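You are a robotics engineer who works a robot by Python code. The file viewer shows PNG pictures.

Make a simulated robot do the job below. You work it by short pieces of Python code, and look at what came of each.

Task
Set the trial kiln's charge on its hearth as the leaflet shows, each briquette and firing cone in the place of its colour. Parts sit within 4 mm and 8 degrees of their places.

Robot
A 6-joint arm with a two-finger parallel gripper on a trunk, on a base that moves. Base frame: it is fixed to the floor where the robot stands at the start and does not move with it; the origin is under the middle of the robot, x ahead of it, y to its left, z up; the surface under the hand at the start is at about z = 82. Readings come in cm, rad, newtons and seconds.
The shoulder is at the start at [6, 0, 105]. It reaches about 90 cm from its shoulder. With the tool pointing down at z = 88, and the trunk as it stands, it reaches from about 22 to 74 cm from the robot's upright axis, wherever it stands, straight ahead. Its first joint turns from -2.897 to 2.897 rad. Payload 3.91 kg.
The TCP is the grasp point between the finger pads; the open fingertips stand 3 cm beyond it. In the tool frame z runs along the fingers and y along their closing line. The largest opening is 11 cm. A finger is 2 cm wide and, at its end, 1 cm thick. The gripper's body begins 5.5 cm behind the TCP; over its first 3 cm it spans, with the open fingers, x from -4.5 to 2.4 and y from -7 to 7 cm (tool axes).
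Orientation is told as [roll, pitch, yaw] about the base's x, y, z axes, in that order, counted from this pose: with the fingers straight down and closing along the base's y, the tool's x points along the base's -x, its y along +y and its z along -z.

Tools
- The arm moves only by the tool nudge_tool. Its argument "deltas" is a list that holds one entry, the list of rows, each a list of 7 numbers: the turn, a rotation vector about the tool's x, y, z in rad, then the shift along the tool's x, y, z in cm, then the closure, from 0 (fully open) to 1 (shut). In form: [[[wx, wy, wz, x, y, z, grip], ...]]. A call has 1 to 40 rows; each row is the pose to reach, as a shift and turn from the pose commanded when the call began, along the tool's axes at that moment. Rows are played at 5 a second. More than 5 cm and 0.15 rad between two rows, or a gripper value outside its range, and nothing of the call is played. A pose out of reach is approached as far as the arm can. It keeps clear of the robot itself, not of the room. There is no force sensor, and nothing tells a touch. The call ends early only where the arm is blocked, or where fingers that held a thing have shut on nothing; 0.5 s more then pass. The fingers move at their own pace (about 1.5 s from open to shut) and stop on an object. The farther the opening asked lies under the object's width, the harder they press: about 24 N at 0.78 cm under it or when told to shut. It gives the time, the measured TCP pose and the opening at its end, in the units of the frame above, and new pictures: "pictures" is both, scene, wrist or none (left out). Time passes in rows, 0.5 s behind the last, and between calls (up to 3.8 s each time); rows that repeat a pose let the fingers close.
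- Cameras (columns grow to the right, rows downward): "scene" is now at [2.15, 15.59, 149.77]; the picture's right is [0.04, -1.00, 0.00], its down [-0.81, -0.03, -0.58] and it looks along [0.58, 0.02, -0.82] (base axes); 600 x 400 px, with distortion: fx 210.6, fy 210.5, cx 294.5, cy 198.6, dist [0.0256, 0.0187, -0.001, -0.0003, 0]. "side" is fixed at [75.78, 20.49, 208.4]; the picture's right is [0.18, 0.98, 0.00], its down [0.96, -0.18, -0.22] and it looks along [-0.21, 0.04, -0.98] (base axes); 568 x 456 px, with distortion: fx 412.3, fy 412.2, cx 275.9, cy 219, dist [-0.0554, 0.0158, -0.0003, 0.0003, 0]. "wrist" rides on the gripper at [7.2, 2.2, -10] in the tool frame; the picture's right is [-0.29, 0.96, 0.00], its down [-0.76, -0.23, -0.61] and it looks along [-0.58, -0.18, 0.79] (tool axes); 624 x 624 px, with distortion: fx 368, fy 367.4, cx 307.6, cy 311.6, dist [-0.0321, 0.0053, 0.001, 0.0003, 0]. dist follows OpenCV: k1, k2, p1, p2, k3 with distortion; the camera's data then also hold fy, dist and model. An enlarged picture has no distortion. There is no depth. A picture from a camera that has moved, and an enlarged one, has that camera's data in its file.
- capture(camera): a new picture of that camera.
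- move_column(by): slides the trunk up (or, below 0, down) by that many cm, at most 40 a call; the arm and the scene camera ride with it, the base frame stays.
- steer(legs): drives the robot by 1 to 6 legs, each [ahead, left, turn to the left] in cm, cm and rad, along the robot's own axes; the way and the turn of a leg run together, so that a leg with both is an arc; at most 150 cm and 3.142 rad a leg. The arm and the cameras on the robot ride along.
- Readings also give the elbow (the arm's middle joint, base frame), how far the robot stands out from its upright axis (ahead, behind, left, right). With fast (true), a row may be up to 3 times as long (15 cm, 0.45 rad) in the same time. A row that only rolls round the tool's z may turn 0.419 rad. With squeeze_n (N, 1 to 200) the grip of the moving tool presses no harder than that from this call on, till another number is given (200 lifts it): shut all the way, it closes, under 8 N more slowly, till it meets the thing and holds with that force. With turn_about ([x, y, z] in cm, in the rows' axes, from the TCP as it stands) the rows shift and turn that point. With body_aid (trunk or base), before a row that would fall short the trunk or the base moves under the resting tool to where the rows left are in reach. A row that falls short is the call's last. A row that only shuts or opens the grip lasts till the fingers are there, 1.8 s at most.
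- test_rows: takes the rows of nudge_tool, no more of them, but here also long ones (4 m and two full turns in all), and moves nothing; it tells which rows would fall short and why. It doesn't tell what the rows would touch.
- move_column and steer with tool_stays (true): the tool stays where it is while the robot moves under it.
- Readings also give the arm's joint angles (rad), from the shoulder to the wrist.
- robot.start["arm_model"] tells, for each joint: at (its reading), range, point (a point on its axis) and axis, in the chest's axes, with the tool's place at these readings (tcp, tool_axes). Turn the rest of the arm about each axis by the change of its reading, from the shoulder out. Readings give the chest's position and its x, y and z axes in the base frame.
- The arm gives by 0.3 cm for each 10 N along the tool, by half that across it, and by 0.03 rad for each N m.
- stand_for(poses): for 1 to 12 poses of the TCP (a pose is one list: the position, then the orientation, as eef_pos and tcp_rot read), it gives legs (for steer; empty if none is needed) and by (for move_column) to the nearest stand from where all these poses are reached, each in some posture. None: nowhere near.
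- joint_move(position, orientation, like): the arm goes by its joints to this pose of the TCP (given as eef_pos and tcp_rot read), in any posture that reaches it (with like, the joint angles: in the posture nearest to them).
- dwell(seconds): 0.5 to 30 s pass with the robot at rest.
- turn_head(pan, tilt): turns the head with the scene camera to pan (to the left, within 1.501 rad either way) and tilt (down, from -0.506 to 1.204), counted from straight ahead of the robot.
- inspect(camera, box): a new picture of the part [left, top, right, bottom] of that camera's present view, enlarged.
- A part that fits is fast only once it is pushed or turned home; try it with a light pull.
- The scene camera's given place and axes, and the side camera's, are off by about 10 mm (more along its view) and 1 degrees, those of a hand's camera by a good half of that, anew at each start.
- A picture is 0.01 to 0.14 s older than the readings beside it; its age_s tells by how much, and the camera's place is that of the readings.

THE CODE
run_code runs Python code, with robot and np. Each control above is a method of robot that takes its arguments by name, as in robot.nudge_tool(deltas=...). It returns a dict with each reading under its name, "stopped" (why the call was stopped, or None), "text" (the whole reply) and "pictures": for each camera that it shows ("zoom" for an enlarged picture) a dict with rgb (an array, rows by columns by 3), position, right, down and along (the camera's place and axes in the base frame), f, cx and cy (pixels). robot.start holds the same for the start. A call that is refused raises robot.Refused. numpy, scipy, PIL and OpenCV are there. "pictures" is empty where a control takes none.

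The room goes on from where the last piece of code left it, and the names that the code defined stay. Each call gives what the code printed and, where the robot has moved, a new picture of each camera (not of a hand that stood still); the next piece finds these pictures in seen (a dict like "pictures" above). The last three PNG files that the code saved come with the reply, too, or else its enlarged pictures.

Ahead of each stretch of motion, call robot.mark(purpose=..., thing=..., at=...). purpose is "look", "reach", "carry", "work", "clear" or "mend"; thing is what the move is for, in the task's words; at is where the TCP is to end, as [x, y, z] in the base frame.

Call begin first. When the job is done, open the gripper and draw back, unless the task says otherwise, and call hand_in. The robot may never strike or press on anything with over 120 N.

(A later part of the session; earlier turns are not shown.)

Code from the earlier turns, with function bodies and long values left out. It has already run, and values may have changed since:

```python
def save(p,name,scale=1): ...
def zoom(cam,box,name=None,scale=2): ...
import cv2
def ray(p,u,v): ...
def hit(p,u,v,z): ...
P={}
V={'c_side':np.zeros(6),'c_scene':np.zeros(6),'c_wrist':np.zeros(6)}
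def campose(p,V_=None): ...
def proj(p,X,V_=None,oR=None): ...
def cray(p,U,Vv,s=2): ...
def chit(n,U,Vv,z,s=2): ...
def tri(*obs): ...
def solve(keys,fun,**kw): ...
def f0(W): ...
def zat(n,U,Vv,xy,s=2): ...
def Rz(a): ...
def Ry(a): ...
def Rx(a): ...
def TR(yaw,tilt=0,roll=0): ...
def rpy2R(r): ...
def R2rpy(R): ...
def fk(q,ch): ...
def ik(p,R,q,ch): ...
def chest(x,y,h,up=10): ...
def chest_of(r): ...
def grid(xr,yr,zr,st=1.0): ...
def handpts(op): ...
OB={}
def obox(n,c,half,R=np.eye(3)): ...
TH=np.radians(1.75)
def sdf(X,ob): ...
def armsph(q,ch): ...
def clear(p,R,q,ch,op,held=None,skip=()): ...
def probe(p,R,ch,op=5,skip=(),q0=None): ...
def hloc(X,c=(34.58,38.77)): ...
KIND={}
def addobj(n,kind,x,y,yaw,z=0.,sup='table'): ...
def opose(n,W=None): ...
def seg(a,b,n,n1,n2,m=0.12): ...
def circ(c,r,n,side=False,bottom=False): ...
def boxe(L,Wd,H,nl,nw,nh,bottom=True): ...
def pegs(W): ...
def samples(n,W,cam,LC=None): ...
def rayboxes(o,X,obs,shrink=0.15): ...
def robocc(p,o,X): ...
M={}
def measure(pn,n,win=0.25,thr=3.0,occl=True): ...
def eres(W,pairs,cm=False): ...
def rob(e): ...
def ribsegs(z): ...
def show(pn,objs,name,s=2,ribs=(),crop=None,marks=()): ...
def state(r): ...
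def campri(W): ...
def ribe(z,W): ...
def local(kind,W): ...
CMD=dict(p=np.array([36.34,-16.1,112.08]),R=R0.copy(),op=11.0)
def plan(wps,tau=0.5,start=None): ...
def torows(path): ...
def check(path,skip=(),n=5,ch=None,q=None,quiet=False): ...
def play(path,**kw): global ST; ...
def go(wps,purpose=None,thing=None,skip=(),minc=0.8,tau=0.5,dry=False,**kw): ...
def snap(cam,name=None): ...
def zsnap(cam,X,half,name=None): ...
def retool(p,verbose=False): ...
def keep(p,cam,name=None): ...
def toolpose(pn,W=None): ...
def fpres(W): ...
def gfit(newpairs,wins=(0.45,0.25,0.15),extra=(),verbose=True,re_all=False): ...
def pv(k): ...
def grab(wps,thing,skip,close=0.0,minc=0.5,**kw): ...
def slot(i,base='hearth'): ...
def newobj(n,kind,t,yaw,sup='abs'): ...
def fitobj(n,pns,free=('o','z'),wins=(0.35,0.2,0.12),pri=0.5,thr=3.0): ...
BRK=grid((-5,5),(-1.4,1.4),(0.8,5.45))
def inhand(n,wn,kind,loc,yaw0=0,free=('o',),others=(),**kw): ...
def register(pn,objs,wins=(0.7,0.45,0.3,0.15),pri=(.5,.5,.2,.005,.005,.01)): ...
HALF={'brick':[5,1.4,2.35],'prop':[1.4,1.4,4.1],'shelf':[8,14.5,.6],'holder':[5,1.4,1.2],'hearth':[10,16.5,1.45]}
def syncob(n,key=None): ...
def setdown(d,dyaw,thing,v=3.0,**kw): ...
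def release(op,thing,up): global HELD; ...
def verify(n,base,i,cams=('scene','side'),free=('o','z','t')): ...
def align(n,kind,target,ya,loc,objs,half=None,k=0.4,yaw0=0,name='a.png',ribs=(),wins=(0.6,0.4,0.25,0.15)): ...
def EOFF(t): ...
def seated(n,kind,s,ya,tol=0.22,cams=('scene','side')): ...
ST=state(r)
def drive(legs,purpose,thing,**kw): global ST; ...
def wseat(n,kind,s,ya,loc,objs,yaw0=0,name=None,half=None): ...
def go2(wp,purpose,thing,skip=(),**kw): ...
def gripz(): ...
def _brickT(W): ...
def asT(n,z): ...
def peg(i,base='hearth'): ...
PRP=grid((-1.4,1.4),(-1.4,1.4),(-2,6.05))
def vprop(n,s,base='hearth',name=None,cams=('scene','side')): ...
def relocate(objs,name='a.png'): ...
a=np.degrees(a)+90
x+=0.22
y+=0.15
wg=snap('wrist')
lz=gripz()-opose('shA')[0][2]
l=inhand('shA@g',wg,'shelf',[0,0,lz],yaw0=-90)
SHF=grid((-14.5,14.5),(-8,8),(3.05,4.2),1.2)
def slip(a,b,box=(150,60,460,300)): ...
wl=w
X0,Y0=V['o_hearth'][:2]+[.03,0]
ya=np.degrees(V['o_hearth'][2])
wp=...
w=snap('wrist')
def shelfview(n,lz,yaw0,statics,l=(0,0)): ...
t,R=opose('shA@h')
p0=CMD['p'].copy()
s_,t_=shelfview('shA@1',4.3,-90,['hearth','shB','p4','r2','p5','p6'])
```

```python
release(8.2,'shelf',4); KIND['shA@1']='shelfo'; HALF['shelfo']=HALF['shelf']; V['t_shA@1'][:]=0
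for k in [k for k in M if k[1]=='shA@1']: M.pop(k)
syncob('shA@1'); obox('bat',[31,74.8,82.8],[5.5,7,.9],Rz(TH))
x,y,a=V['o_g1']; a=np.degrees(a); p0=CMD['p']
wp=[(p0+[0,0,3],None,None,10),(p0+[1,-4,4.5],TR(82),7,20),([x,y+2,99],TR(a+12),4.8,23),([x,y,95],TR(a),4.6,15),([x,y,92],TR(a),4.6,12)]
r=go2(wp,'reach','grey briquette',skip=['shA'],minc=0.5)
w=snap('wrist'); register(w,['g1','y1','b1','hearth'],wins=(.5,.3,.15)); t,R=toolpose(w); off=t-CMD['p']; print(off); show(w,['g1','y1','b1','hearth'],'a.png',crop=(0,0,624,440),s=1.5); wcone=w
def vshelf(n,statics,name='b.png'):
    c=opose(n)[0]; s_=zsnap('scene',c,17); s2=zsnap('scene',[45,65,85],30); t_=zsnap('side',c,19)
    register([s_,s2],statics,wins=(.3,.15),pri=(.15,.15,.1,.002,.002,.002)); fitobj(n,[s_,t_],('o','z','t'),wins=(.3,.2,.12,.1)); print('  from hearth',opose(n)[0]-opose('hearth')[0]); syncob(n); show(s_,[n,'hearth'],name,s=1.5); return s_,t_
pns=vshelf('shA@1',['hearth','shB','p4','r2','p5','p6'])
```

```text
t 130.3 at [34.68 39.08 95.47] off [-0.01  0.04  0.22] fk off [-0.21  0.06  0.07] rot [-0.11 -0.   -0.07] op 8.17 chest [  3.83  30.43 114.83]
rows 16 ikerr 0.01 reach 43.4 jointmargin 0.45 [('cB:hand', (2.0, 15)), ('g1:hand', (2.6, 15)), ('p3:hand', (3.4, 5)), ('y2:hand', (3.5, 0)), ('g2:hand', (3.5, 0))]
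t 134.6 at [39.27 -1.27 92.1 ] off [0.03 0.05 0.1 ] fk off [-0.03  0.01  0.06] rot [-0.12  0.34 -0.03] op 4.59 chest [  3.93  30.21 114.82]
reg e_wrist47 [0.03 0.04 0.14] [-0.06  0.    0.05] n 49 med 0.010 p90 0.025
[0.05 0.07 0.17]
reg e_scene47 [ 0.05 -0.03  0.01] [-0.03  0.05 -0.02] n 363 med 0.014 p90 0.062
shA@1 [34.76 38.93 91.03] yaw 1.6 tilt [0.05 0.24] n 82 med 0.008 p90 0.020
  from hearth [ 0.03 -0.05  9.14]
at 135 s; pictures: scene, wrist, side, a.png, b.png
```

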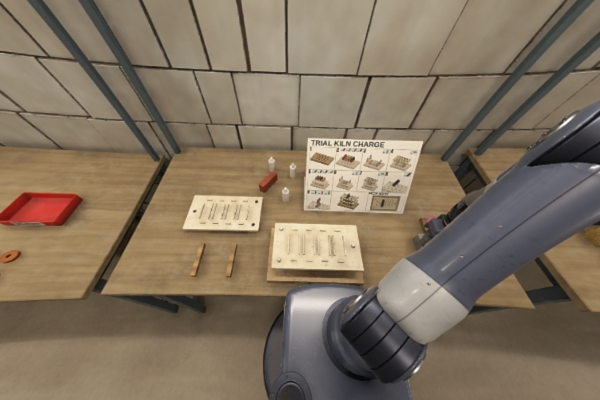

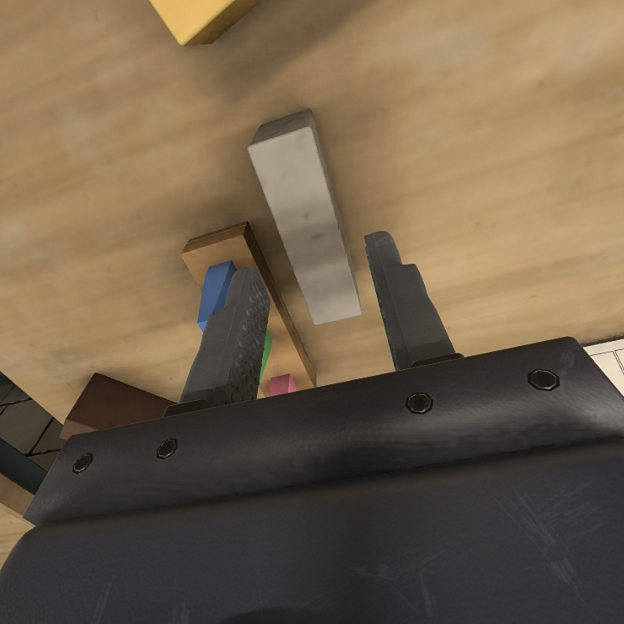

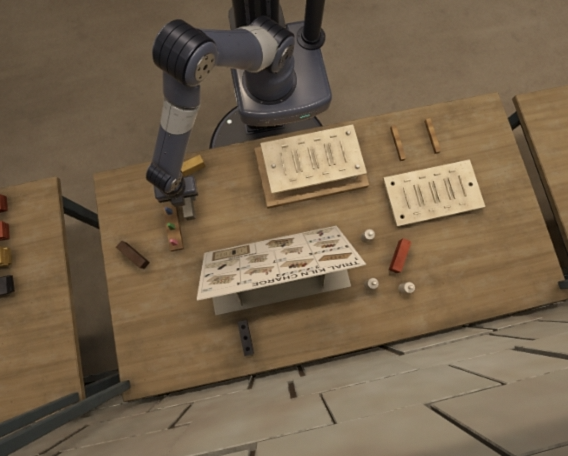

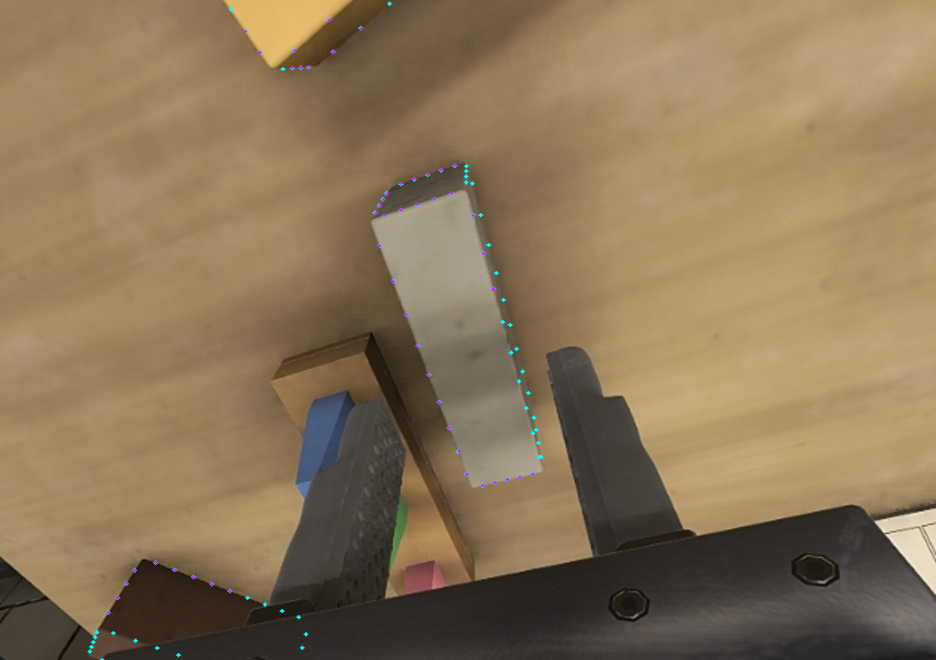

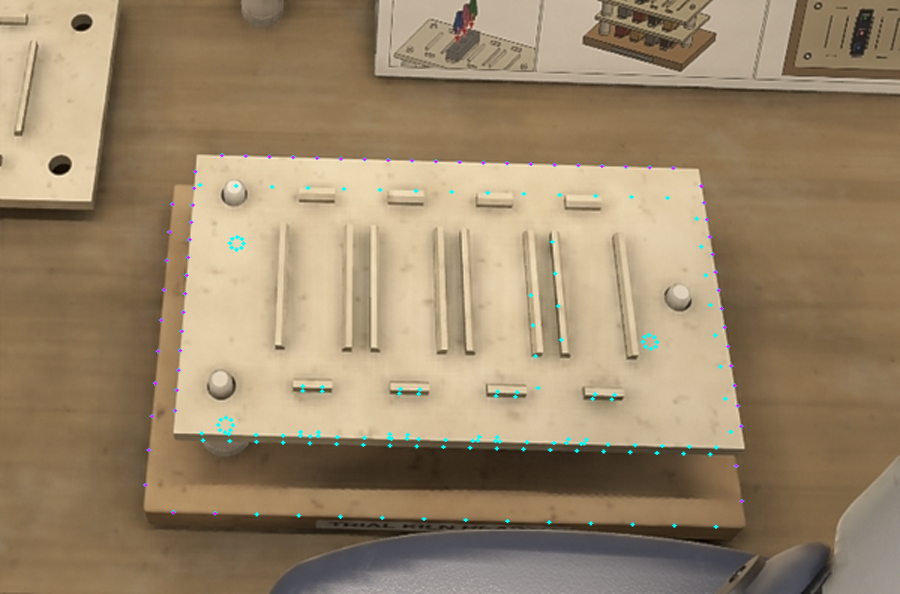

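```python
V['t_shA@1'][:]=0; syncob('shA@1')
x-=off[0]*.7; y-=off[1]*.7
r=grab([([x,y,87.4],TR(a),4.3,9)],'grey briquette',['g1']); assert 2.5<ST['op']<3.0
lz=gripz()-V['ztab'][0]; print(lz)
HELD=BRK; OB.pop('g1'); s,ya=slot(0,'shA@1')
wp=[([x,y,91],None,None,12),([x,y+4,99],None,None,20),([s[0]+2,22,102.5],TR(ya),None,23),([s[0],s[1]-1,102.5],None,None,23),([s[0],s[1],99.4],None,None,10)]
r=go2(wp,'carry','grey briquette',skip=['table'])
d,dy,w=align('g1@h','brick',s,ya,[0,0,lz],['shA@1','p1@1','p2@1','shB'],k=0.7,ribs=['shA@1'])
```

```text
rows 5 ikerr 0.01 reach 43.6 jointmargin 1.00 [('rack:hand', (1.0, 4)), ('cB:hand', (1.4, 2)), ('table:hand', (2.4, 4)), ('cG:hand', (5.0, 1)), ('y1:hand', (7.7, 4))]
t 136.6 at [39.17 -1.33 87.58] off [-0.04  0.04  0.18] fk off [-0.15  0.03 -0.04] rot [-0.12  0.11 -0.09] op 2.77 chest [  3.93  30.2  114.81]
5.596429514421899
rows 17 ikerr 0.01 reach 43.5 jointmargin 0.47 [('shA:held', (1.7, 16)), ('p2:held', (1.9, 16)), ('rack:hand', (2.1, 0)), ('p1:held', (2.1, 16)), ('cB:hand', (2.2, 0))]
t 141.0 at [34.46 46.47 99.67] off [-0.09  0.04  0.27] fk off [-0.14 -0.11  0.17] rot [-0.01  0.17  0.15] op 2.76 chest [  3.88  30.32 114.84]
reg e_wrist49 [0.01 0.05 0.06] [-0.15  0.05 -0.05] n 75 med 0.009 p90 0.025
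g1@h [34.66 46.39 94.01] yaw 1.4 tilt [0. 0.] n 25 med 0.016 p90 0.054
  in tool [-0.16 -0.    5.6 ] dyaw -0.3
  to go [-0.11  0.03 -1.81] dyaw 0.2 lag [-0.03 -0.04  0.21]
at 141 s; pictures: scene, wrist, side, a.png
```

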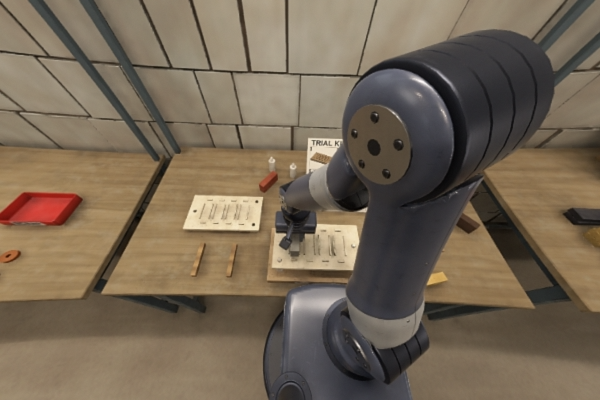

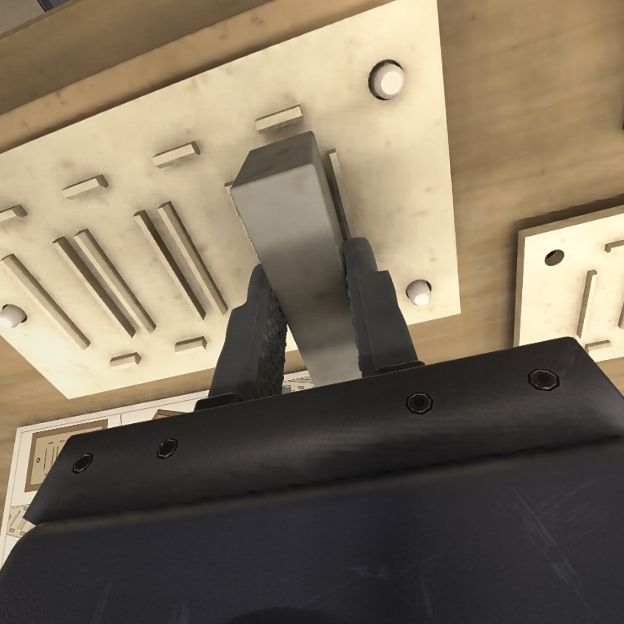

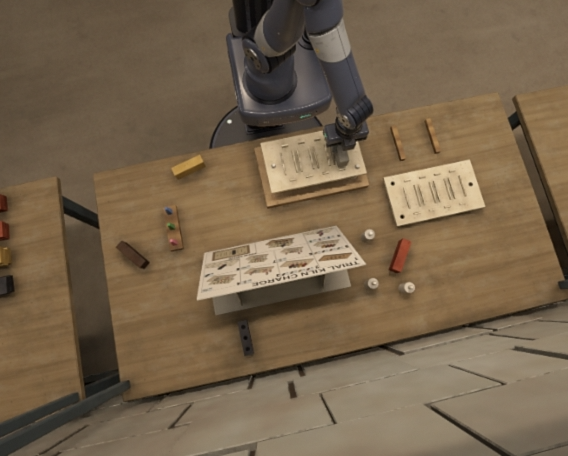

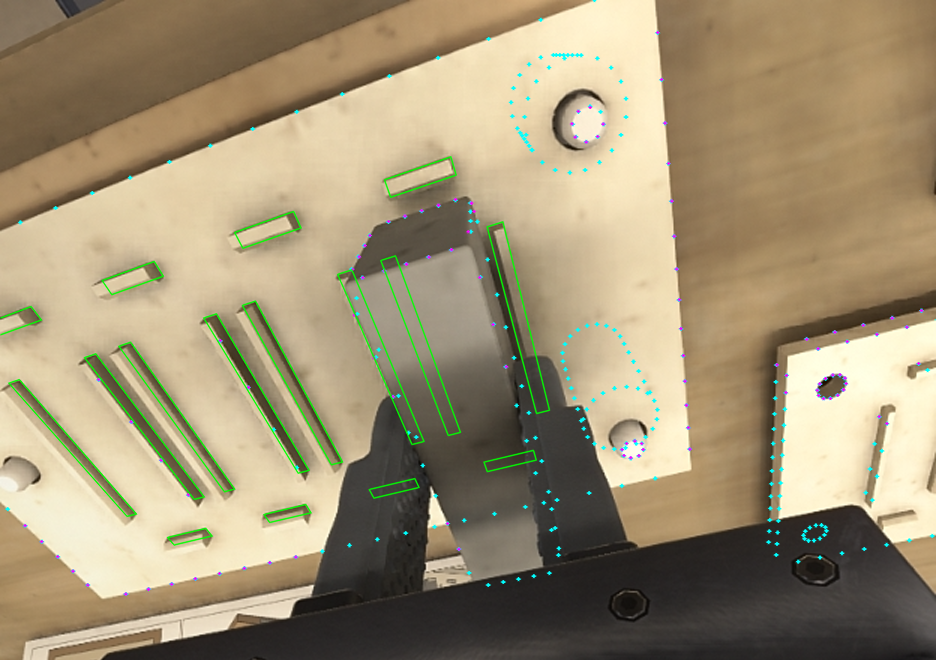

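```python
def finish_brick(k,thing,d,dy,s,ya,lz,objs):
    assert np.abs(d[:2]).max()<0.4 and abs(dy)<2 and -2.2<d[2]<-1.2
    r=setdown(d,dy*0.5,thing)
    e,w=wseat(k+'@1','brick',s,ya,[0,0,lz],objs); assert np.abs(e[:2]).max()<0.2 and abs(e[2])<0.25
    release(3.7,thing,5.5); asT(k+'@1',s[2])
finish_brick('g1','grey briquette',d,dy,s,ya,lz,['shA@1','p1@1','p2@1','shB'])
x,y,a=V['o_r2']; a=np.degrees(a); p0=CMD['p']
wp=[(p0+[0,0,5],None,None,14),(p0+[4,3,6],TR(-3),5,22),([x-6,y,99],TR(a),5,23),([x,y,95],TR(a),5,18),([x,y,91.8],TR(a),5,12)]
r=go2(wp,'reach','red briquette',minc=0.3)
def lookin(objs,name='a.png',**kw):
    w=snap('wrist'); register(w,objs,wins=(.5,.3,.15),**kw); t,R=toolpose(w); off=t-CMD['p']; print('hand off',off)
    if name: show(w,objs,name,crop=(0,0,624,440),s=1.5)
    return w,off
w,off=lookin(['r2','p4','p5','p6','shB'])
pns=verify('g1@1','shA@1',0,free=('o','z'))
```

```text
t 142.3 at [34.28 46.55 97.9 ] off [-0.14  0.1   0.31] fk off [-0.2   0.03  0.22] rot [-0.    0.06  0.05] op 2.76 chest [  3.87  30.31 114.86]
reg e_wrist50 [0.03 0.01 0.12] [-0.09  0.01 -0.04] n 76 med 0.009 p90 0.022
g1@1 [34.51 46.51 92.26] yaw 1.4 tilt [0. 0.] n 24 med 0.018 p90 0.061
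  in tool [-0.14 -0.01  5.6 ] dyaw -0.3
  to go [ 0.03 -0.08 -0.07] dyaw 0.2 lag [-0.1   0.14  0.23]
t 142.9 at [34.21 46.58 97.66] off [-0.21  0.13  0.07] fk off [-0.21  0.01 -0.02] rot [-0.    0.06  0.05] op 3.67 chest [  3.87  30.32 114.84]
rows 14 ikerr 0.01 reach 64.9 jointmargin 0.55 [('g1:hand', (0.4, 0)), ('r2:hand', (2.5, 13)), ('shA:hand', (3.4, 0)), ('p1:hand', (3.9, 0)), ('p2:hand', (4.2, 0))]
t 146.7 at [67.44 59.88 91.7 ] off [-0.2   0.11 -0.1 ] fk off [-0.3   0.13  0.08] rot [-0.14  0.09  0.33] op 4.98 chest [  4.02  30.5  114.98]
reg e_wrist52 [-0.11 -0.04 -0.11] [0.   0.01 0.01] n 84 med 0.011 p90 0.030
hand off [-0.19 -0.01 -0.12]
reg e_scene52 [ 0.   -0.03 -0.  ] [-0.01  0.   -0.02] n 18 med 0.006 p90 0.011
g1@1 [34.54 46.54 92.26] yaw 1.6 tilt [0. 0.] n 38 med 0.012 p90 0.042
  from its place [-0.01  0.11  0.06] yaw -0.0
at 147 s; pictures: scene, wrist, side, a.png
```

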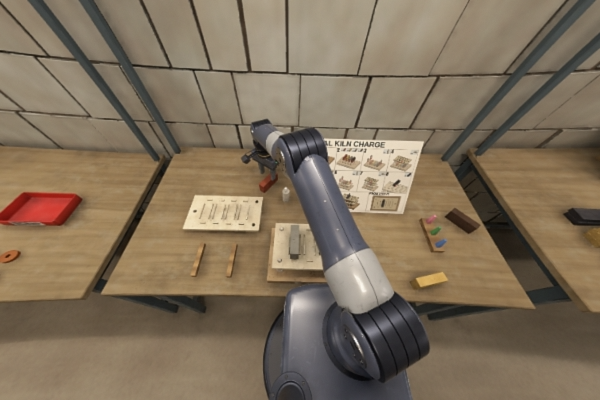

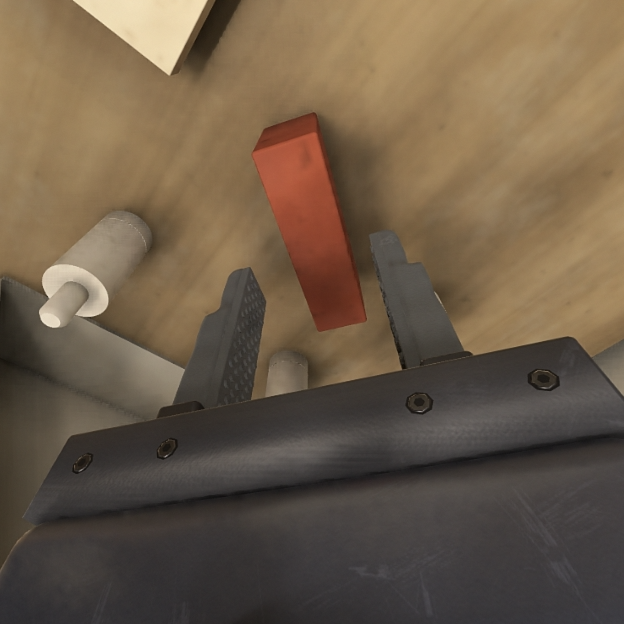

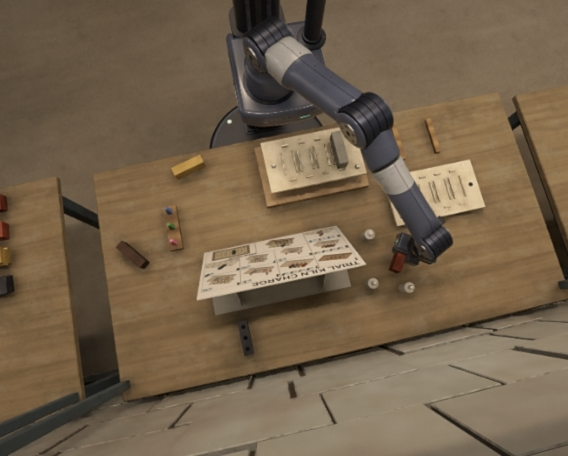

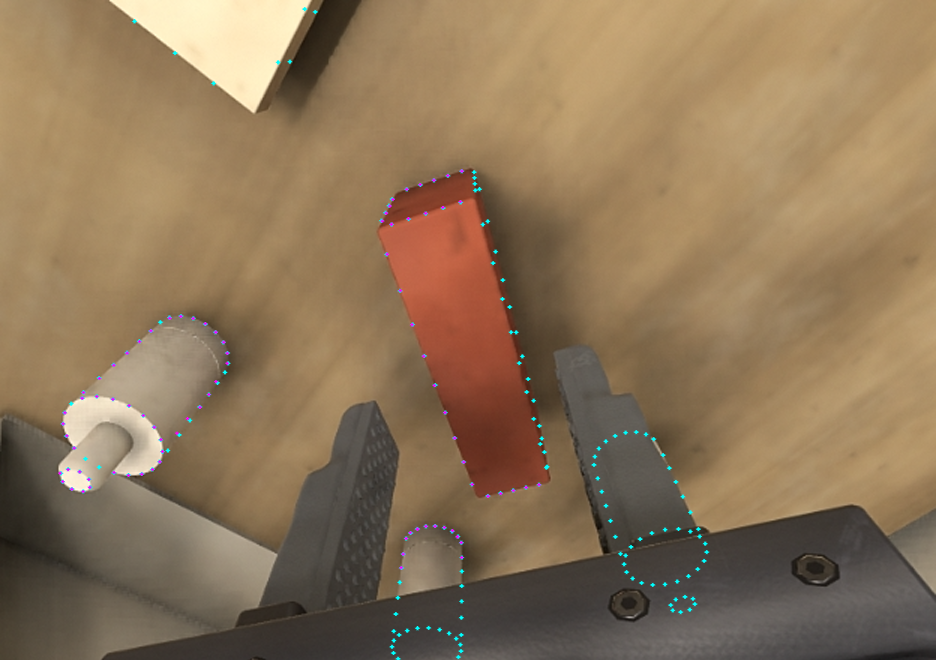

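```python
CMD['p']+=[-.12,.04,0]; off-=[-.12,.04,0]
x-=off[0]*.7; y-=off[1]*.7
r=grab([([x,y,87.5],TR(a),4.6,9)],'red briquette',['r2']); assert 2.5<ST['op']<3.0
lz=gripz()-0.08-V['ztab'][0]; print(lz)
HELD=BRK; OB.pop('r2'); s,ya=slot(1,'shA@1')
wp=[([x,y,91],None,None,12),([x-3,y,99],TR(a+3),None,20),([50,54,103.5],TR(-10),None,23),([s[0]+2,s[1]+.5,104.5],TR(ya),None,23),([s[0],s[1],103],None,None,14),([s[0],s[1],99.4],None,None,10)]
r=go2(wp,'carry','red briquette',skip=['table'])
objs=['shA@1','p1@1','p2@1','p3@1','g1@1']
d,dy,w=align('r2@h','brick',s,ya,[0,0,lz],objs,k=0.7,ribs=['shA@1'],name='b.png')
finish_brick('r2','red briquette',d,dy,s,ya,lz,objs)
x,y,a=V['o_b1']; a=np.degrees(a); p0=CMD['p']
wp=[(p0+[0,0,5],None,None,14),(p0+[1,-4,6],TR(4),5,22),([x-2,y+6,98],TR(a),5,23),([x,y,95],TR(a),5,18),([x,y,91.8],TR(a),5,12)]
r=go2(wp,'reach','brown briquette',minc=0.3)
w,off=lookin(['b1'],pri=(.3,.3,.1,.002,.002,.003)); wcone2=w
pns=verify('r2@1','shA@1',1,free=('o','z'))
```

```text
rows 4 ikerr 0.01 reach 65.1 jointmargin 0.57 [('table:hand', (2.5, 3)), ('p4:hand', (3.8, 3)), ('p6:hand', (4.9, 3)), ('p5:hand', (7.3, 3)), ('shB:hand', (7.4, 3))]
t 148.5 at [67.57 59.84 87.53] off [-0.12  0.03  0.03] fk off [-0.08  0.1   0.19] rot [-0.23  0.28 -0.01] op 2.76 chest [  4.02  30.5  114.98]
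5.642655640209142
rows 16 ikerr 0.01 reach 65.0 jointmargin 0.48 [('g1:hand', (1.3, 14)), ('g1:held', (1.5, 9)), ('shA:held', (1.7, 15)), ('p6:held', (3.3, 0)), ('shB:held', (4.0, 1))]
t 152.7 at [34.66 41.65 99.46] off [-0.03  0.22  0.06] fk off [0.1  0.14 0.06] rot [ 0.06  0.06 -0.02] op 2.75 chest [  4.    30.36 114.83]
reg e_wrist54 [ 0.07 -0.01  0.11] [-0.23 -0.05 -0.09] n 81 med 0.011 p90 0.035
r2@h [34.85 41.49 93.95] yaw 1.1 tilt [0. 0.] n 26 med 0.019 p90 0.044
  in tool [-0.09 -0.    5.64] dyaw -0.4
  to go [-0.16 -0.06 -1.75] dyaw 0.5 lag [0.   0.22 0.1 ]
t 154.0 at [34.61 41.58 97.93] off [0.08 0.15 0.28] fk off [0.03 0.06 0.24] rot [-0.12  0.17  0.19] op 2.75 chest [  3.96  30.36 114.85]
reg e_wrist55 [0.01 0.03 0.11] [-0.21 -0.07 -0.05] n 80 med 0.011 p90 0.036
r2@1 [34.67 41.5  92.29] yaw 1.7 tilt [0. 0.] n 25 med 0.027 p90 0.080
  in tool [-0.08  0.01  5.64] dyaw -0.4
  to go [ 0.02 -0.08 -0.1 ] dyaw -0.1 lag [0.07 0.16 0.24]
t 154.6 at [34.5  41.52 97.71] off [-0.03  0.09  0.06] fk off [0.09 0.03 0.02] rot [-0.24  0.28  0.19] op 3.64 chest [  3.99  30.35 114.83]
rows 20 ikerr 0.01 reach 66.0 jointmargin 0.48 [('r2:hand', (0.4, 0)), ('g1:hand', (0.8, 0)), ('b1:hand', (2.5, 19)), ('shA:hand', (3.4, 0)), ('r1:hand', (6.1, 0))]
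t 159.1 at [ 52.49 -20.27  91.73] off [ 0.12 -0.12 -0.07] fk off [ 0.11 -0.21  0.09] rot [ 0.04  0.48 -0.1 ] op 4.98 chest [  3.98  30.2  115.05]
reg e_wrist57 [ 0.   -0.02 -0.01] [ 0.01 -0.05 -0.01] n 28 med 0.010 p90 0.033
hand off [ 0.13 -0.12 -0.07]
reg e_scene57 [-0.02 -0.03 -0.  ] [-0.03 -0.01 -0.01] n 48 med 0.004 p90 0.008
r2@1 [34.71 41.48 92.29] yaw 2.0 tilt [0. 0.] n 73 med 0.016 p90 0.040
  from its place [0.02 0.05 0.1 ] yaw 0.4
at 159 s; pictures: scene, wrist, side, b.png, a.png
```

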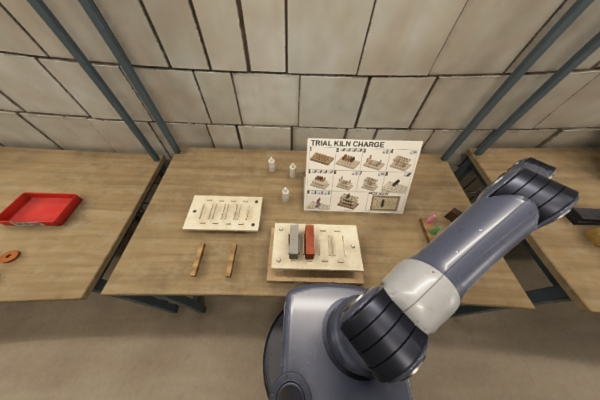

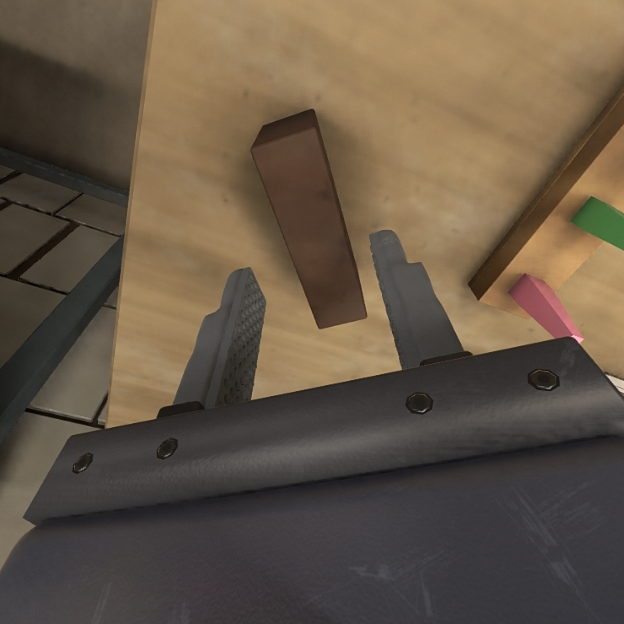

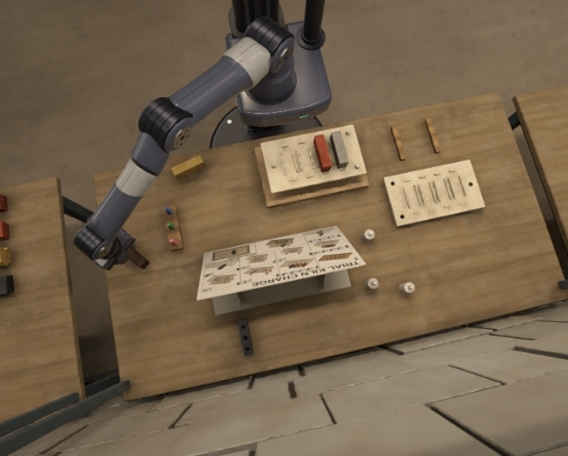

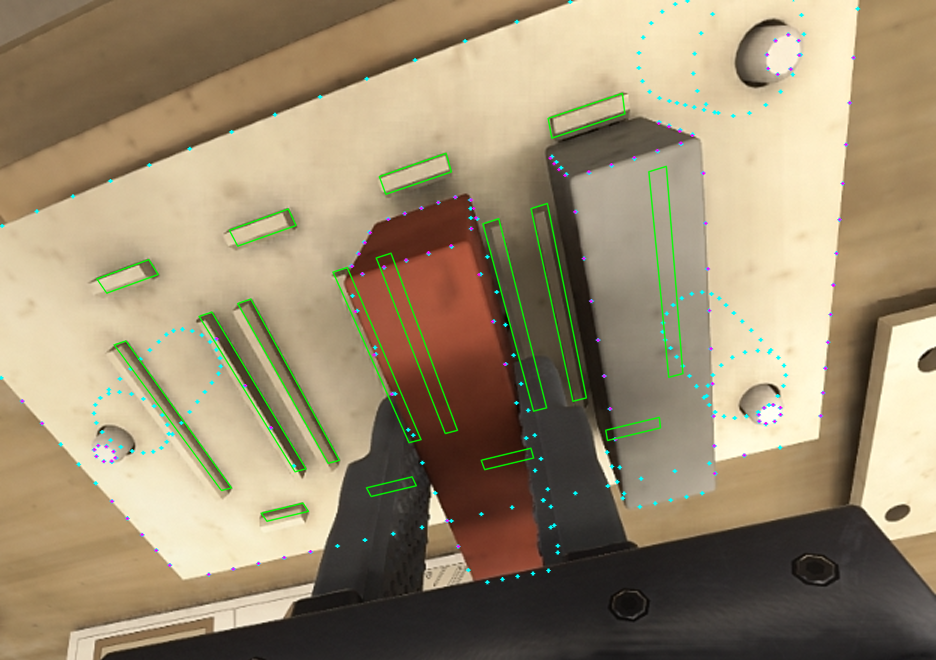

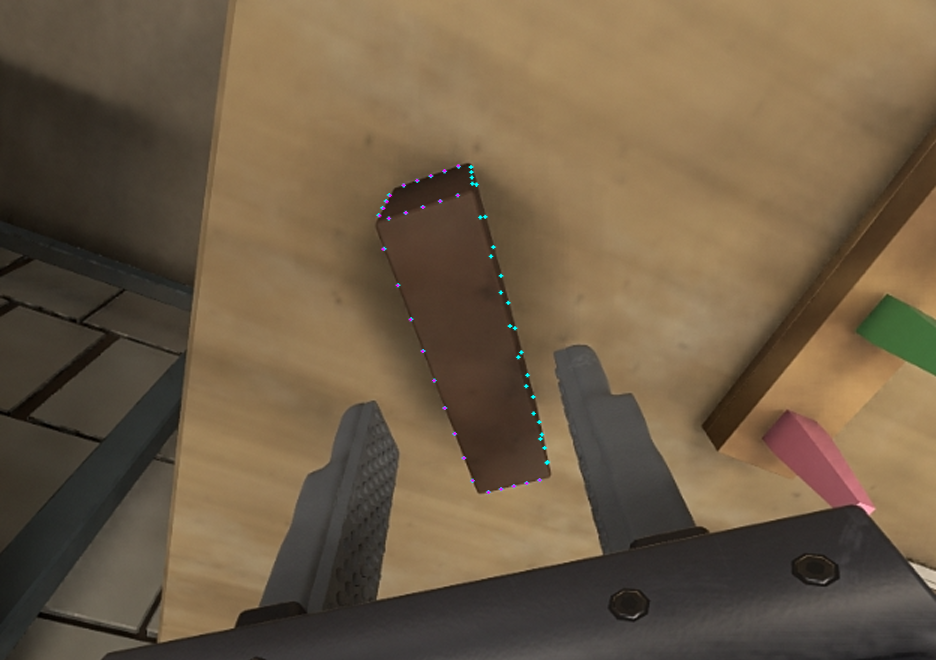

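```python
x-=off[0]*.7; y-=off[1]*.7
r=grab([([x,y,87.5],TR(a),4.6,9)],'brown briquette',['b1']); assert 2.5<ST['op']<3.0
lz=gripz()-V['ztab'][0]; print(lz)
HELD=BRK; OB.pop('b1'); s,ya=slot(2,'shA@1'); s=s+[0,0,.05]
wp=[([x,y,91],None,None,12),([x-1,y+3,98.5],TR(a-3),None,20),([s[0]+4,20,102.5],TR(ya+3),None,23),([s[0],s[1]-.7,102.5],TR(ya),None,20),([s[0],s[1],99.4],None,None,10)]
r=go2(wp,'carry','brown briquette',skip=['table'])
objs=['shA@1','p3@1','r2@1','g1@1']
d,dy,w=align('b1@h','brick',s,ya,[0,0,lz],objs,k=0.7,ribs=['shA@1'],name='b.png')
finish_brick('b1','brown briquette',d,dy,s,ya,lz,objs)
x,y,a=V['o_y1']; a=np.degrees(a)-180; p0=CMD['p']
wp=[(p0+[0,0,5],None,None,14),(p0+[0,-4,6],TR(-4),5,22),([x+1,y+4,98],TR(a+8),5,23),([x,y,95],TR(a),5,18),([x,y,91.8],TR(a),5,12)]
r=go2(wp,'reach','yellow briquette',minc=0.3)
w,off=lookin(['y1'],pri=(.3,.3,.1,.002,.002,.003)); wcone3=w
pns=verify('b1@1','shA@1',2,free=('o','z'))
```

```text
rows 4 ikerr 0.00 reach 66.1 jointmargin 0.49 [('table:hand', (2.5, 3)), ('cP:hand', (6.7, 3)), ('cG:hand', (7.1, 3)), ('rack:hand', (7.9, 3)), ('pole:arm', (8.6, 3))]
t 161.6 at [ 52.42 -20.07  87.32] off [ 0.14 -0.   -0.18] fk off [0.09 0.08 0.03] rot [ 0.25  0.06 -0.1 ] op 2.75 chest [  3.99  30.19 115.04]
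5.599793705466439
rows 20 ikerr 0.01 reach 66.0 jointmargin 0.44 [('r2:hand', (1.3, 19)), ('shA:held', (1.7, 19)), ('r2:held', (2.2, 19)), ('p3:held', (3.9, 14)), ('shA:hand', (4.2, 19))]
t 166.7 at [34.93 36.44 99.38] off [ 0.1   0.01 -0.02] fk off [-0.16  0.12  0.21] rot [ 0.   -0.06  0.32] op 2.75 chest [  3.78  30.39 115.01]
reg e_wrist59 [0.02 0.13 0.17] [-0.16  0.19 -0.08] n 87 med 0.015 p90 0.060
b1@h [34.9  36.5  93.94] yaw 1.7 tilt [0. 0.] n 25 med 0.015 p90 0.052
  in tool [-0.   -0.04  5.6 ] dyaw -0.2
  to go [-0.07 -0.07 -1.69] dyaw -0.1 lag [ 0.15  0.04 -0.02]
t 168.0 at [34.85 36.37 97.78] off [ 0.04 -0.    0.07] fk off [-0.17  0.07  0.22] rot [0.05 0.12 0.06] op 2.75 chest [  3.78  30.39 115.02]
reg e_wrist60 [0.03 0.04 0.07] [-0.09  0.13 -0.02] n 70 med 0.012 p90 0.066
b1@1 [34.85 36.37 92.23] yaw 1.5 tilt [0. 0.] n 18 med 0.015 p90 0.114
  in tool [-0.   -0.04  5.6 ] dyaw -0.3
  to go [-0.02  0.06  0.02] dyaw 0.2 lag [0.08 0.03 0.09]
t 168.6 at [34.85 36.37 97.87] off [ 0.04 -0.    0.16] fk off [-0.27 -0.03  0.15] rot [-0.06  0.11  0.06] op 3.67 chest [  3.77  30.39 115.02]
rows 15 ikerr 0.00 reach 34.9 jointmargin 0.41 [('b1:hand', (0.4, 0)), ('r2:hand', (0.8, 0)), ('y1:hand', (2.5, 14)), ('shA:hand', (3.5, 0)), ('g1:hand', (5.4, 0))]
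t 172.8 at [27.95  0.65 91.92] off [ 0.23 -0.01  0.12] fk off [0.07 0.02 0.16] rot [ 0.18 -0.01 -0.08] op 4.98 chest [  3.91  30.23 114.92]
reg e_wrist62 [0.11 0.08 0.11] [-0.03  0.04  0.07] n 39 med 0.011 p90 0.026
hand off [0.22 0.1  0.16]
reg e_scene62 [-0.02 -0.02  0.  ] [-0.03 -0.01 -0.01] n 48 med 0.004 p90 0.008
b1@1 [34.87 36.38 92.31] yaw 1.6 tilt [0. 0.] n 74 med 0.015 p90 0.034
  from its place [ 0.04 -0.05  0.12] yaw -0.0
at 173 s; pictures: scene, wrist, side, b.png, a.png
```

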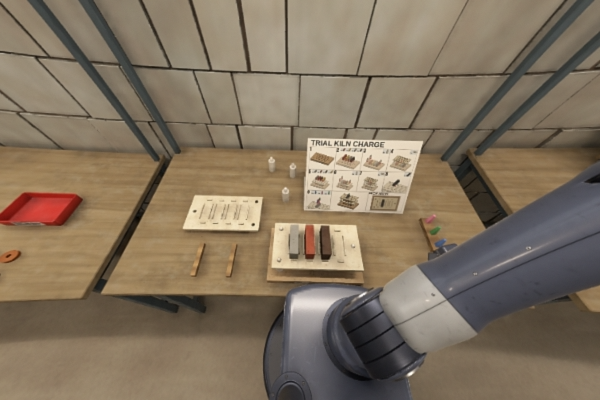

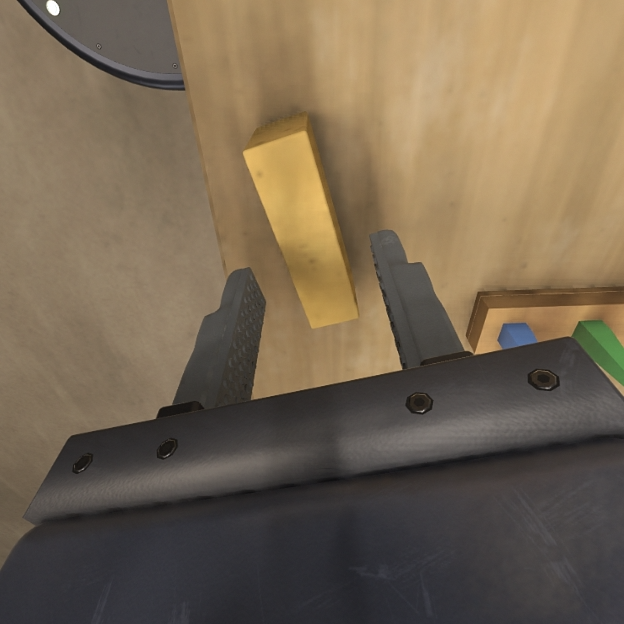

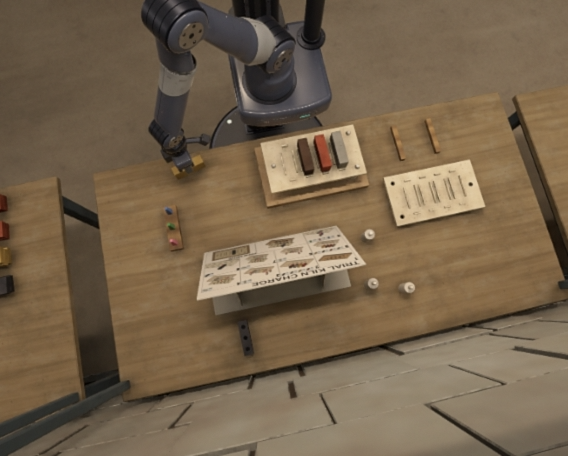

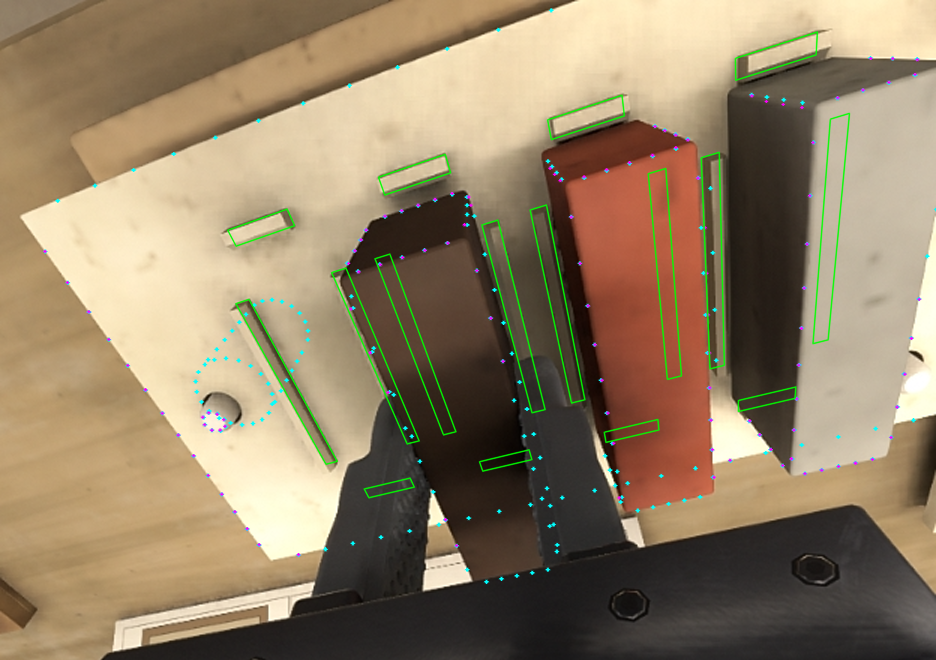

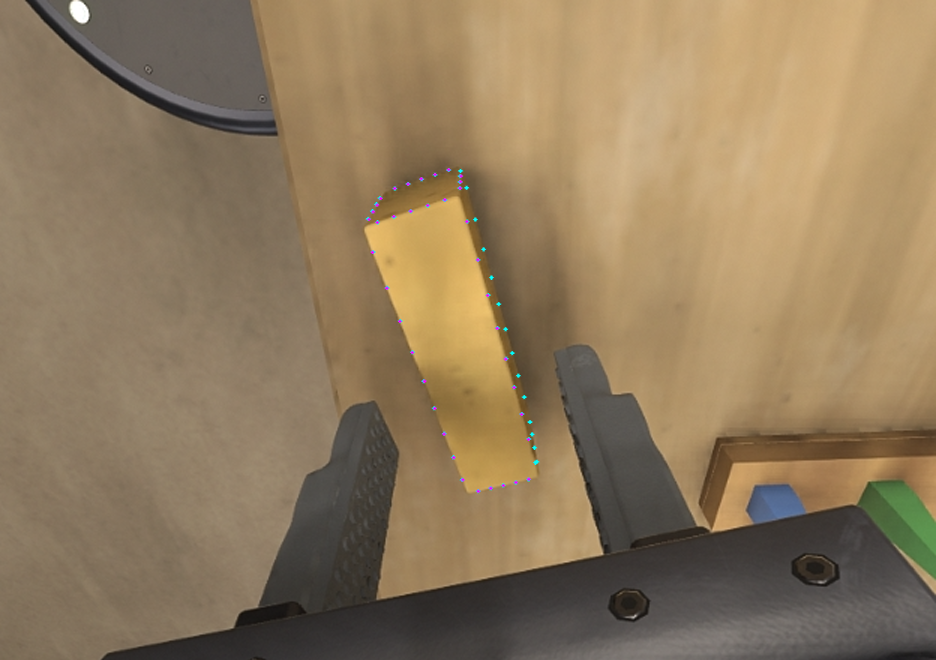

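```python
x-=off[0]*.7; y-=off[1]*.7
r=grab([([x,y,87.4],TR(a),4.6,9)],'yellow briquette',['y1']); assert 2.5<ST['op']<3.0
lz=gripz()-V['ztab'][0]; print(lz)
HELD=BRK; OB.pop('y1'); s,ya=slot(3,'shA@1'); s=s+[0,0,.05]
wp=[([x,y,90.5],None,None,12),([x+3,y+5,98.5],TR(a+22),None,20),([s[0]-1,20,102],TR(-18),None,23),([s[0],s[1]-.7,102],TR(ya),None,20),([s[0],s[1],99.4],None,None,10)]
r=go2(wp,'carry','yellow briquette',skip=['table'])
objs=['shA@1','p3@1','r2@1','b1@1']
d,dy,w=align('y1@h','brick',s,ya,[0,0,lz],objs,k=0.7,ribs=['shA@1'],name='b.png')
finish_brick('y1','yellow briquette',d,dy,s,ya,lz,objs)
x,y=V['o_p4'][:2]; a=-80; p0=CMD['p']
wp=[(p0+[0,0,5],None,None,14),(p0+[3,3,6],TR(-6),5,22),([x-6,y,100],TR(a+8),5.5,23),([x,y,96],TR(a),5.5,18),([x,y,93],TR(a),5.5,12)]
r=go2(wp,'reach','prop',minc=0.3)
w,off=lookin(['p4','p5','p6','shB'])
pns=verify('y1@1','shA@1',3,free=('o','z'))
```

```text
rows 5 ikerr 0.01 reach 35.2 jointmargin 0.71 [('table:hand', (2.4, 4)), ('pole:arm', (8.6, 4)), ('cB:hand', (9.3, 4)), ('rack:hand', (9.8, 4)), ('plat:hand', (9.9, 4))]
t 174.8 at [27.44  0.69 87.53] off [-0.13  0.1   0.13] fk off [-0.09  0.08  0.11] rot [ 0.26  0.13 -0.08] op 2.78 chest [  3.92  30.21 114.91]
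5.629875840732225
rows 14 ikerr 0.01 reach 35.0 jointmargin 0.42 [('b1:hand', (1.2, 13)), ('shA:held', (1.7, 13)), ('p3:held', (2.0, 13)), ('b1:held', (2.1, 13)), ('p3:hand', (3.4, 13))]
t 178.6 at [35.05 31.5  99.52] off [0.08 0.07 0.12] fk off [0.13 0.02 0.14] rot [0.17 0.01 0.1 ] op 2.77 chest [  3.92  30.29 114.87]
reg e_wrist64 [0.1  0.14 0.1 ] [-0.19  0.25 -0.22] n 83 med 0.010 p90 0.042
y1@h [35.26 31.54 93.94] yaw 1.2 tilt [0. 0.] n 25 med 0.008 p90 0.022
  in tool [-0.14 -0.02  5.63] dyaw -0.3
  to go [-0.29 -0.11 -1.69] dyaw 0.5 lag [0.18 0.07 0.13]
t 180.0 at [34.7  31.49 97.92] off [-0.03  0.14  0.21] fk off [-0.01 -0.02  0.15] rot [ 0.23  0.06 -0.25] op 2.77 chest [  3.9   30.31 114.87]
reg e_wrist65 [0.15 0.03 0.14] [-0.18  0.26 -0.24] n 57 med 0.015 p90 0.061
y1@1 [34.92 31.37 92.31] yaw 1.0 tilt [0. 0.] n 25 med 0.020 p90 0.082
  in tool [-0.15 -0.02  5.63] dyaw -0.4
  to go [ 0.05  0.06 -0.06] dyaw 0.6 lag [-0.02  0.11  0.18]
t 180.6 at [34.85 31.17 97.96] off [ 0.12 -0.18  0.25] fk off [ 0.07 -0.09  0.13] rot [0.17 0.18 0.27] op 3.65 chest [  3.91  30.28 114.87]
rows 16 ikerr 0.01 reach 54.2 jointmargin 0.41 [('y1:hand', (0.4, 0)), ('b1:hand', (0.8, 0)), ('p4:hand', (1.0, 15)), ('p3:hand', (2.7, 0)), ('r2:hand', (3.2, 6))]
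t 184.9 at [59.9  51.38 93.  ] off [0.   0.09 0.  ] fk off [-0.02  0.14  0.06] rot [-0.05  0.28 -0.1 ] op 5.39 chest [  4.07  30.51 114.92]
reg e_wrist67 [ 0.04  0.05 -0.02] [-0.07  0.04 -0.02] n 73 med 0.004 p90 0.022
hand off [ 0.01  0.06 -0.04]
reg e_scene67 [0. 0. 0.] [-0.   -0.    0.02] n 8 med 0.005 p90 0.008
y1@1 [35.02 31.38 92.43] yaw 1.6 tilt [0. 0.] n 35 med 0.003 p90 0.028
  from its place [ 0.05 -0.06  0.24] yaw -0.0
at 185 s; pictures: scene, wrist, side, b.png, a.png
```

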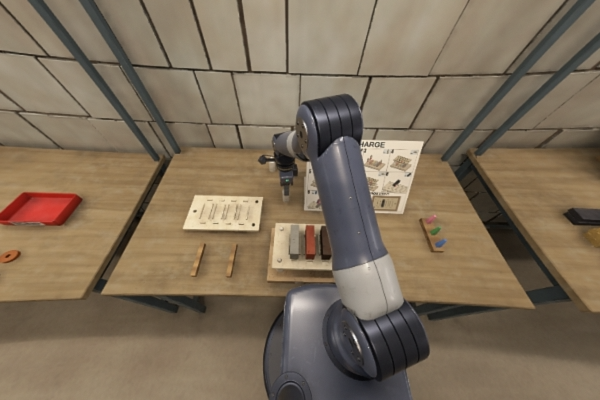

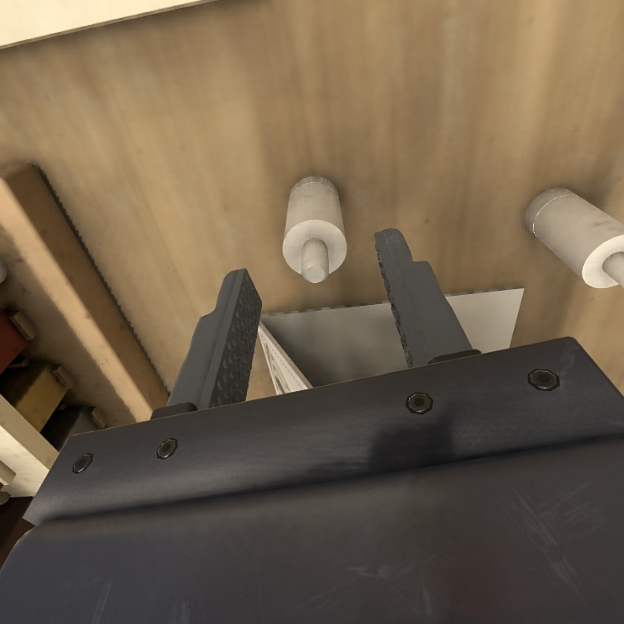

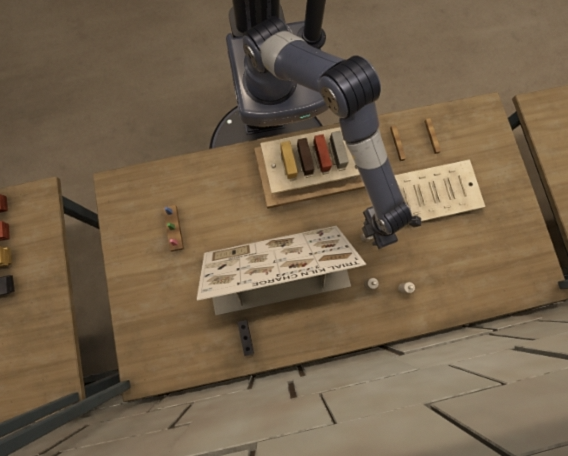

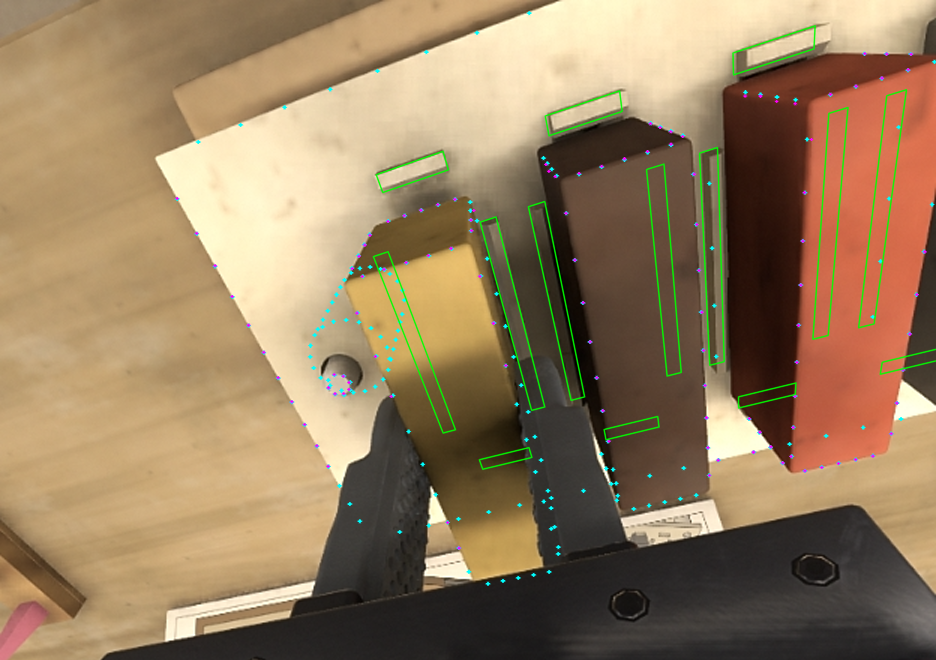

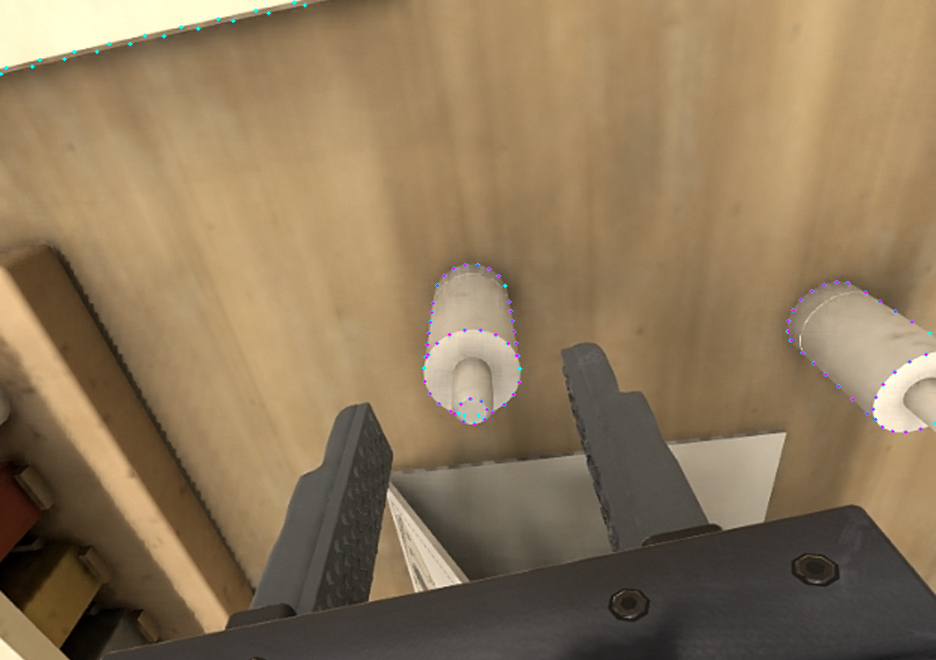

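```python
V['z_y1@1'][0]=92.3; syncob('y1@1')
x-=off[0]*.7; y-=off[1]*.7
r=grab([([x,y,87.95],TR(a),5.0,9)],'prop',['p4']); assert 2.7<ST['op']<3.2
lz=gripz()-V['ztab'][0]; print(lz); wg=snap('wrist'); l=inhand('p4@g',wg,'prop',[0,0,lz])
HELD=PRP; OB.pop('p4'); s=np.r_[opose('p3@1')[0][:2],92.24]; Rp=TR(-80); q_=s-Rp@[l[0],l[1],0]
wp=[([x,y,91],None,None,12),([x-5,y-1,99],None,None,20),([46,33,102.5],Rp,None,23),([q_[0]+3,q_[1]-.3,103],Rp,None,20),([q_[0],q_[1],102.3],Rp,None,14),([q_[0],q_[1],99.9],Rp,None,9)]
r=go2(wp,'carry','prop',skip=['table'])
objs=['shA@1','y1@1','b1@1','hearth']
d,dy,w=align('p4@h','prop',s,0,[l[0],l[1],lz],objs,k=0.7)
t_=zsnap('side',s+[0,0,4],9); show(t_,['p4@h'],'b.png',s=1.5)
```

```text
rows 5 ikerr 0.00 reach 54.3 jointmargin 0.94 [('table:hand', (3.0, 4)), ('leaf:hand', (3.2, 4)), ('leaf:arm', (5.3, 4)), ('p5:hand', (6.4, 4)), ('pole:arm', (8.6, 4))]
t 187.0 at [59.81 51.22 87.82] off [-0.08 -0.03 -0.13] fk off [-0.05  0.17 -0.03] rot [-0.29  0.01  0.01] op 2.91 chest [  4.08  30.52 114.92]
6.046371328892491
p4@g [59.83 51.28 81.83] yaw -80.1 tilt [0. 0.] n 30 med 0.011 p90 0.045
  in tool [ 0.02 -0.03  6.05] dyaw -0.1
rows 15 ikerr 0.01 reach 54.2 jointmargin 0.43 [('y1:held', (0.5, 10)), ('p3:held', (0.7, 14)), ('shA:held', (1.6, 14)), ('y1:hand', (1.8, 14)), ('leaf:hand', (3.3, 0))]
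Traceback (most recent call last):
  File "code49", line 8, in <module>
    r=go2(wp,'carry','prop',skip=['table'])
  File "code30", line 8, in go2
    return go(wp,purpose,thing,skip=skip,tau=0.4,**kw)
  File "code15", line 53, in go
    assert c['e']<0.1 and c['jm']>0.02 and c['min']>=minc, 'path check failed'
           ^^^^^^^^^^^^^^^^^^^^^^^^^^^^^^^^^^^^^^^^^^^^^^
AssertionError: path check failed
at 187 s; pictures: scene, wrist, side
```

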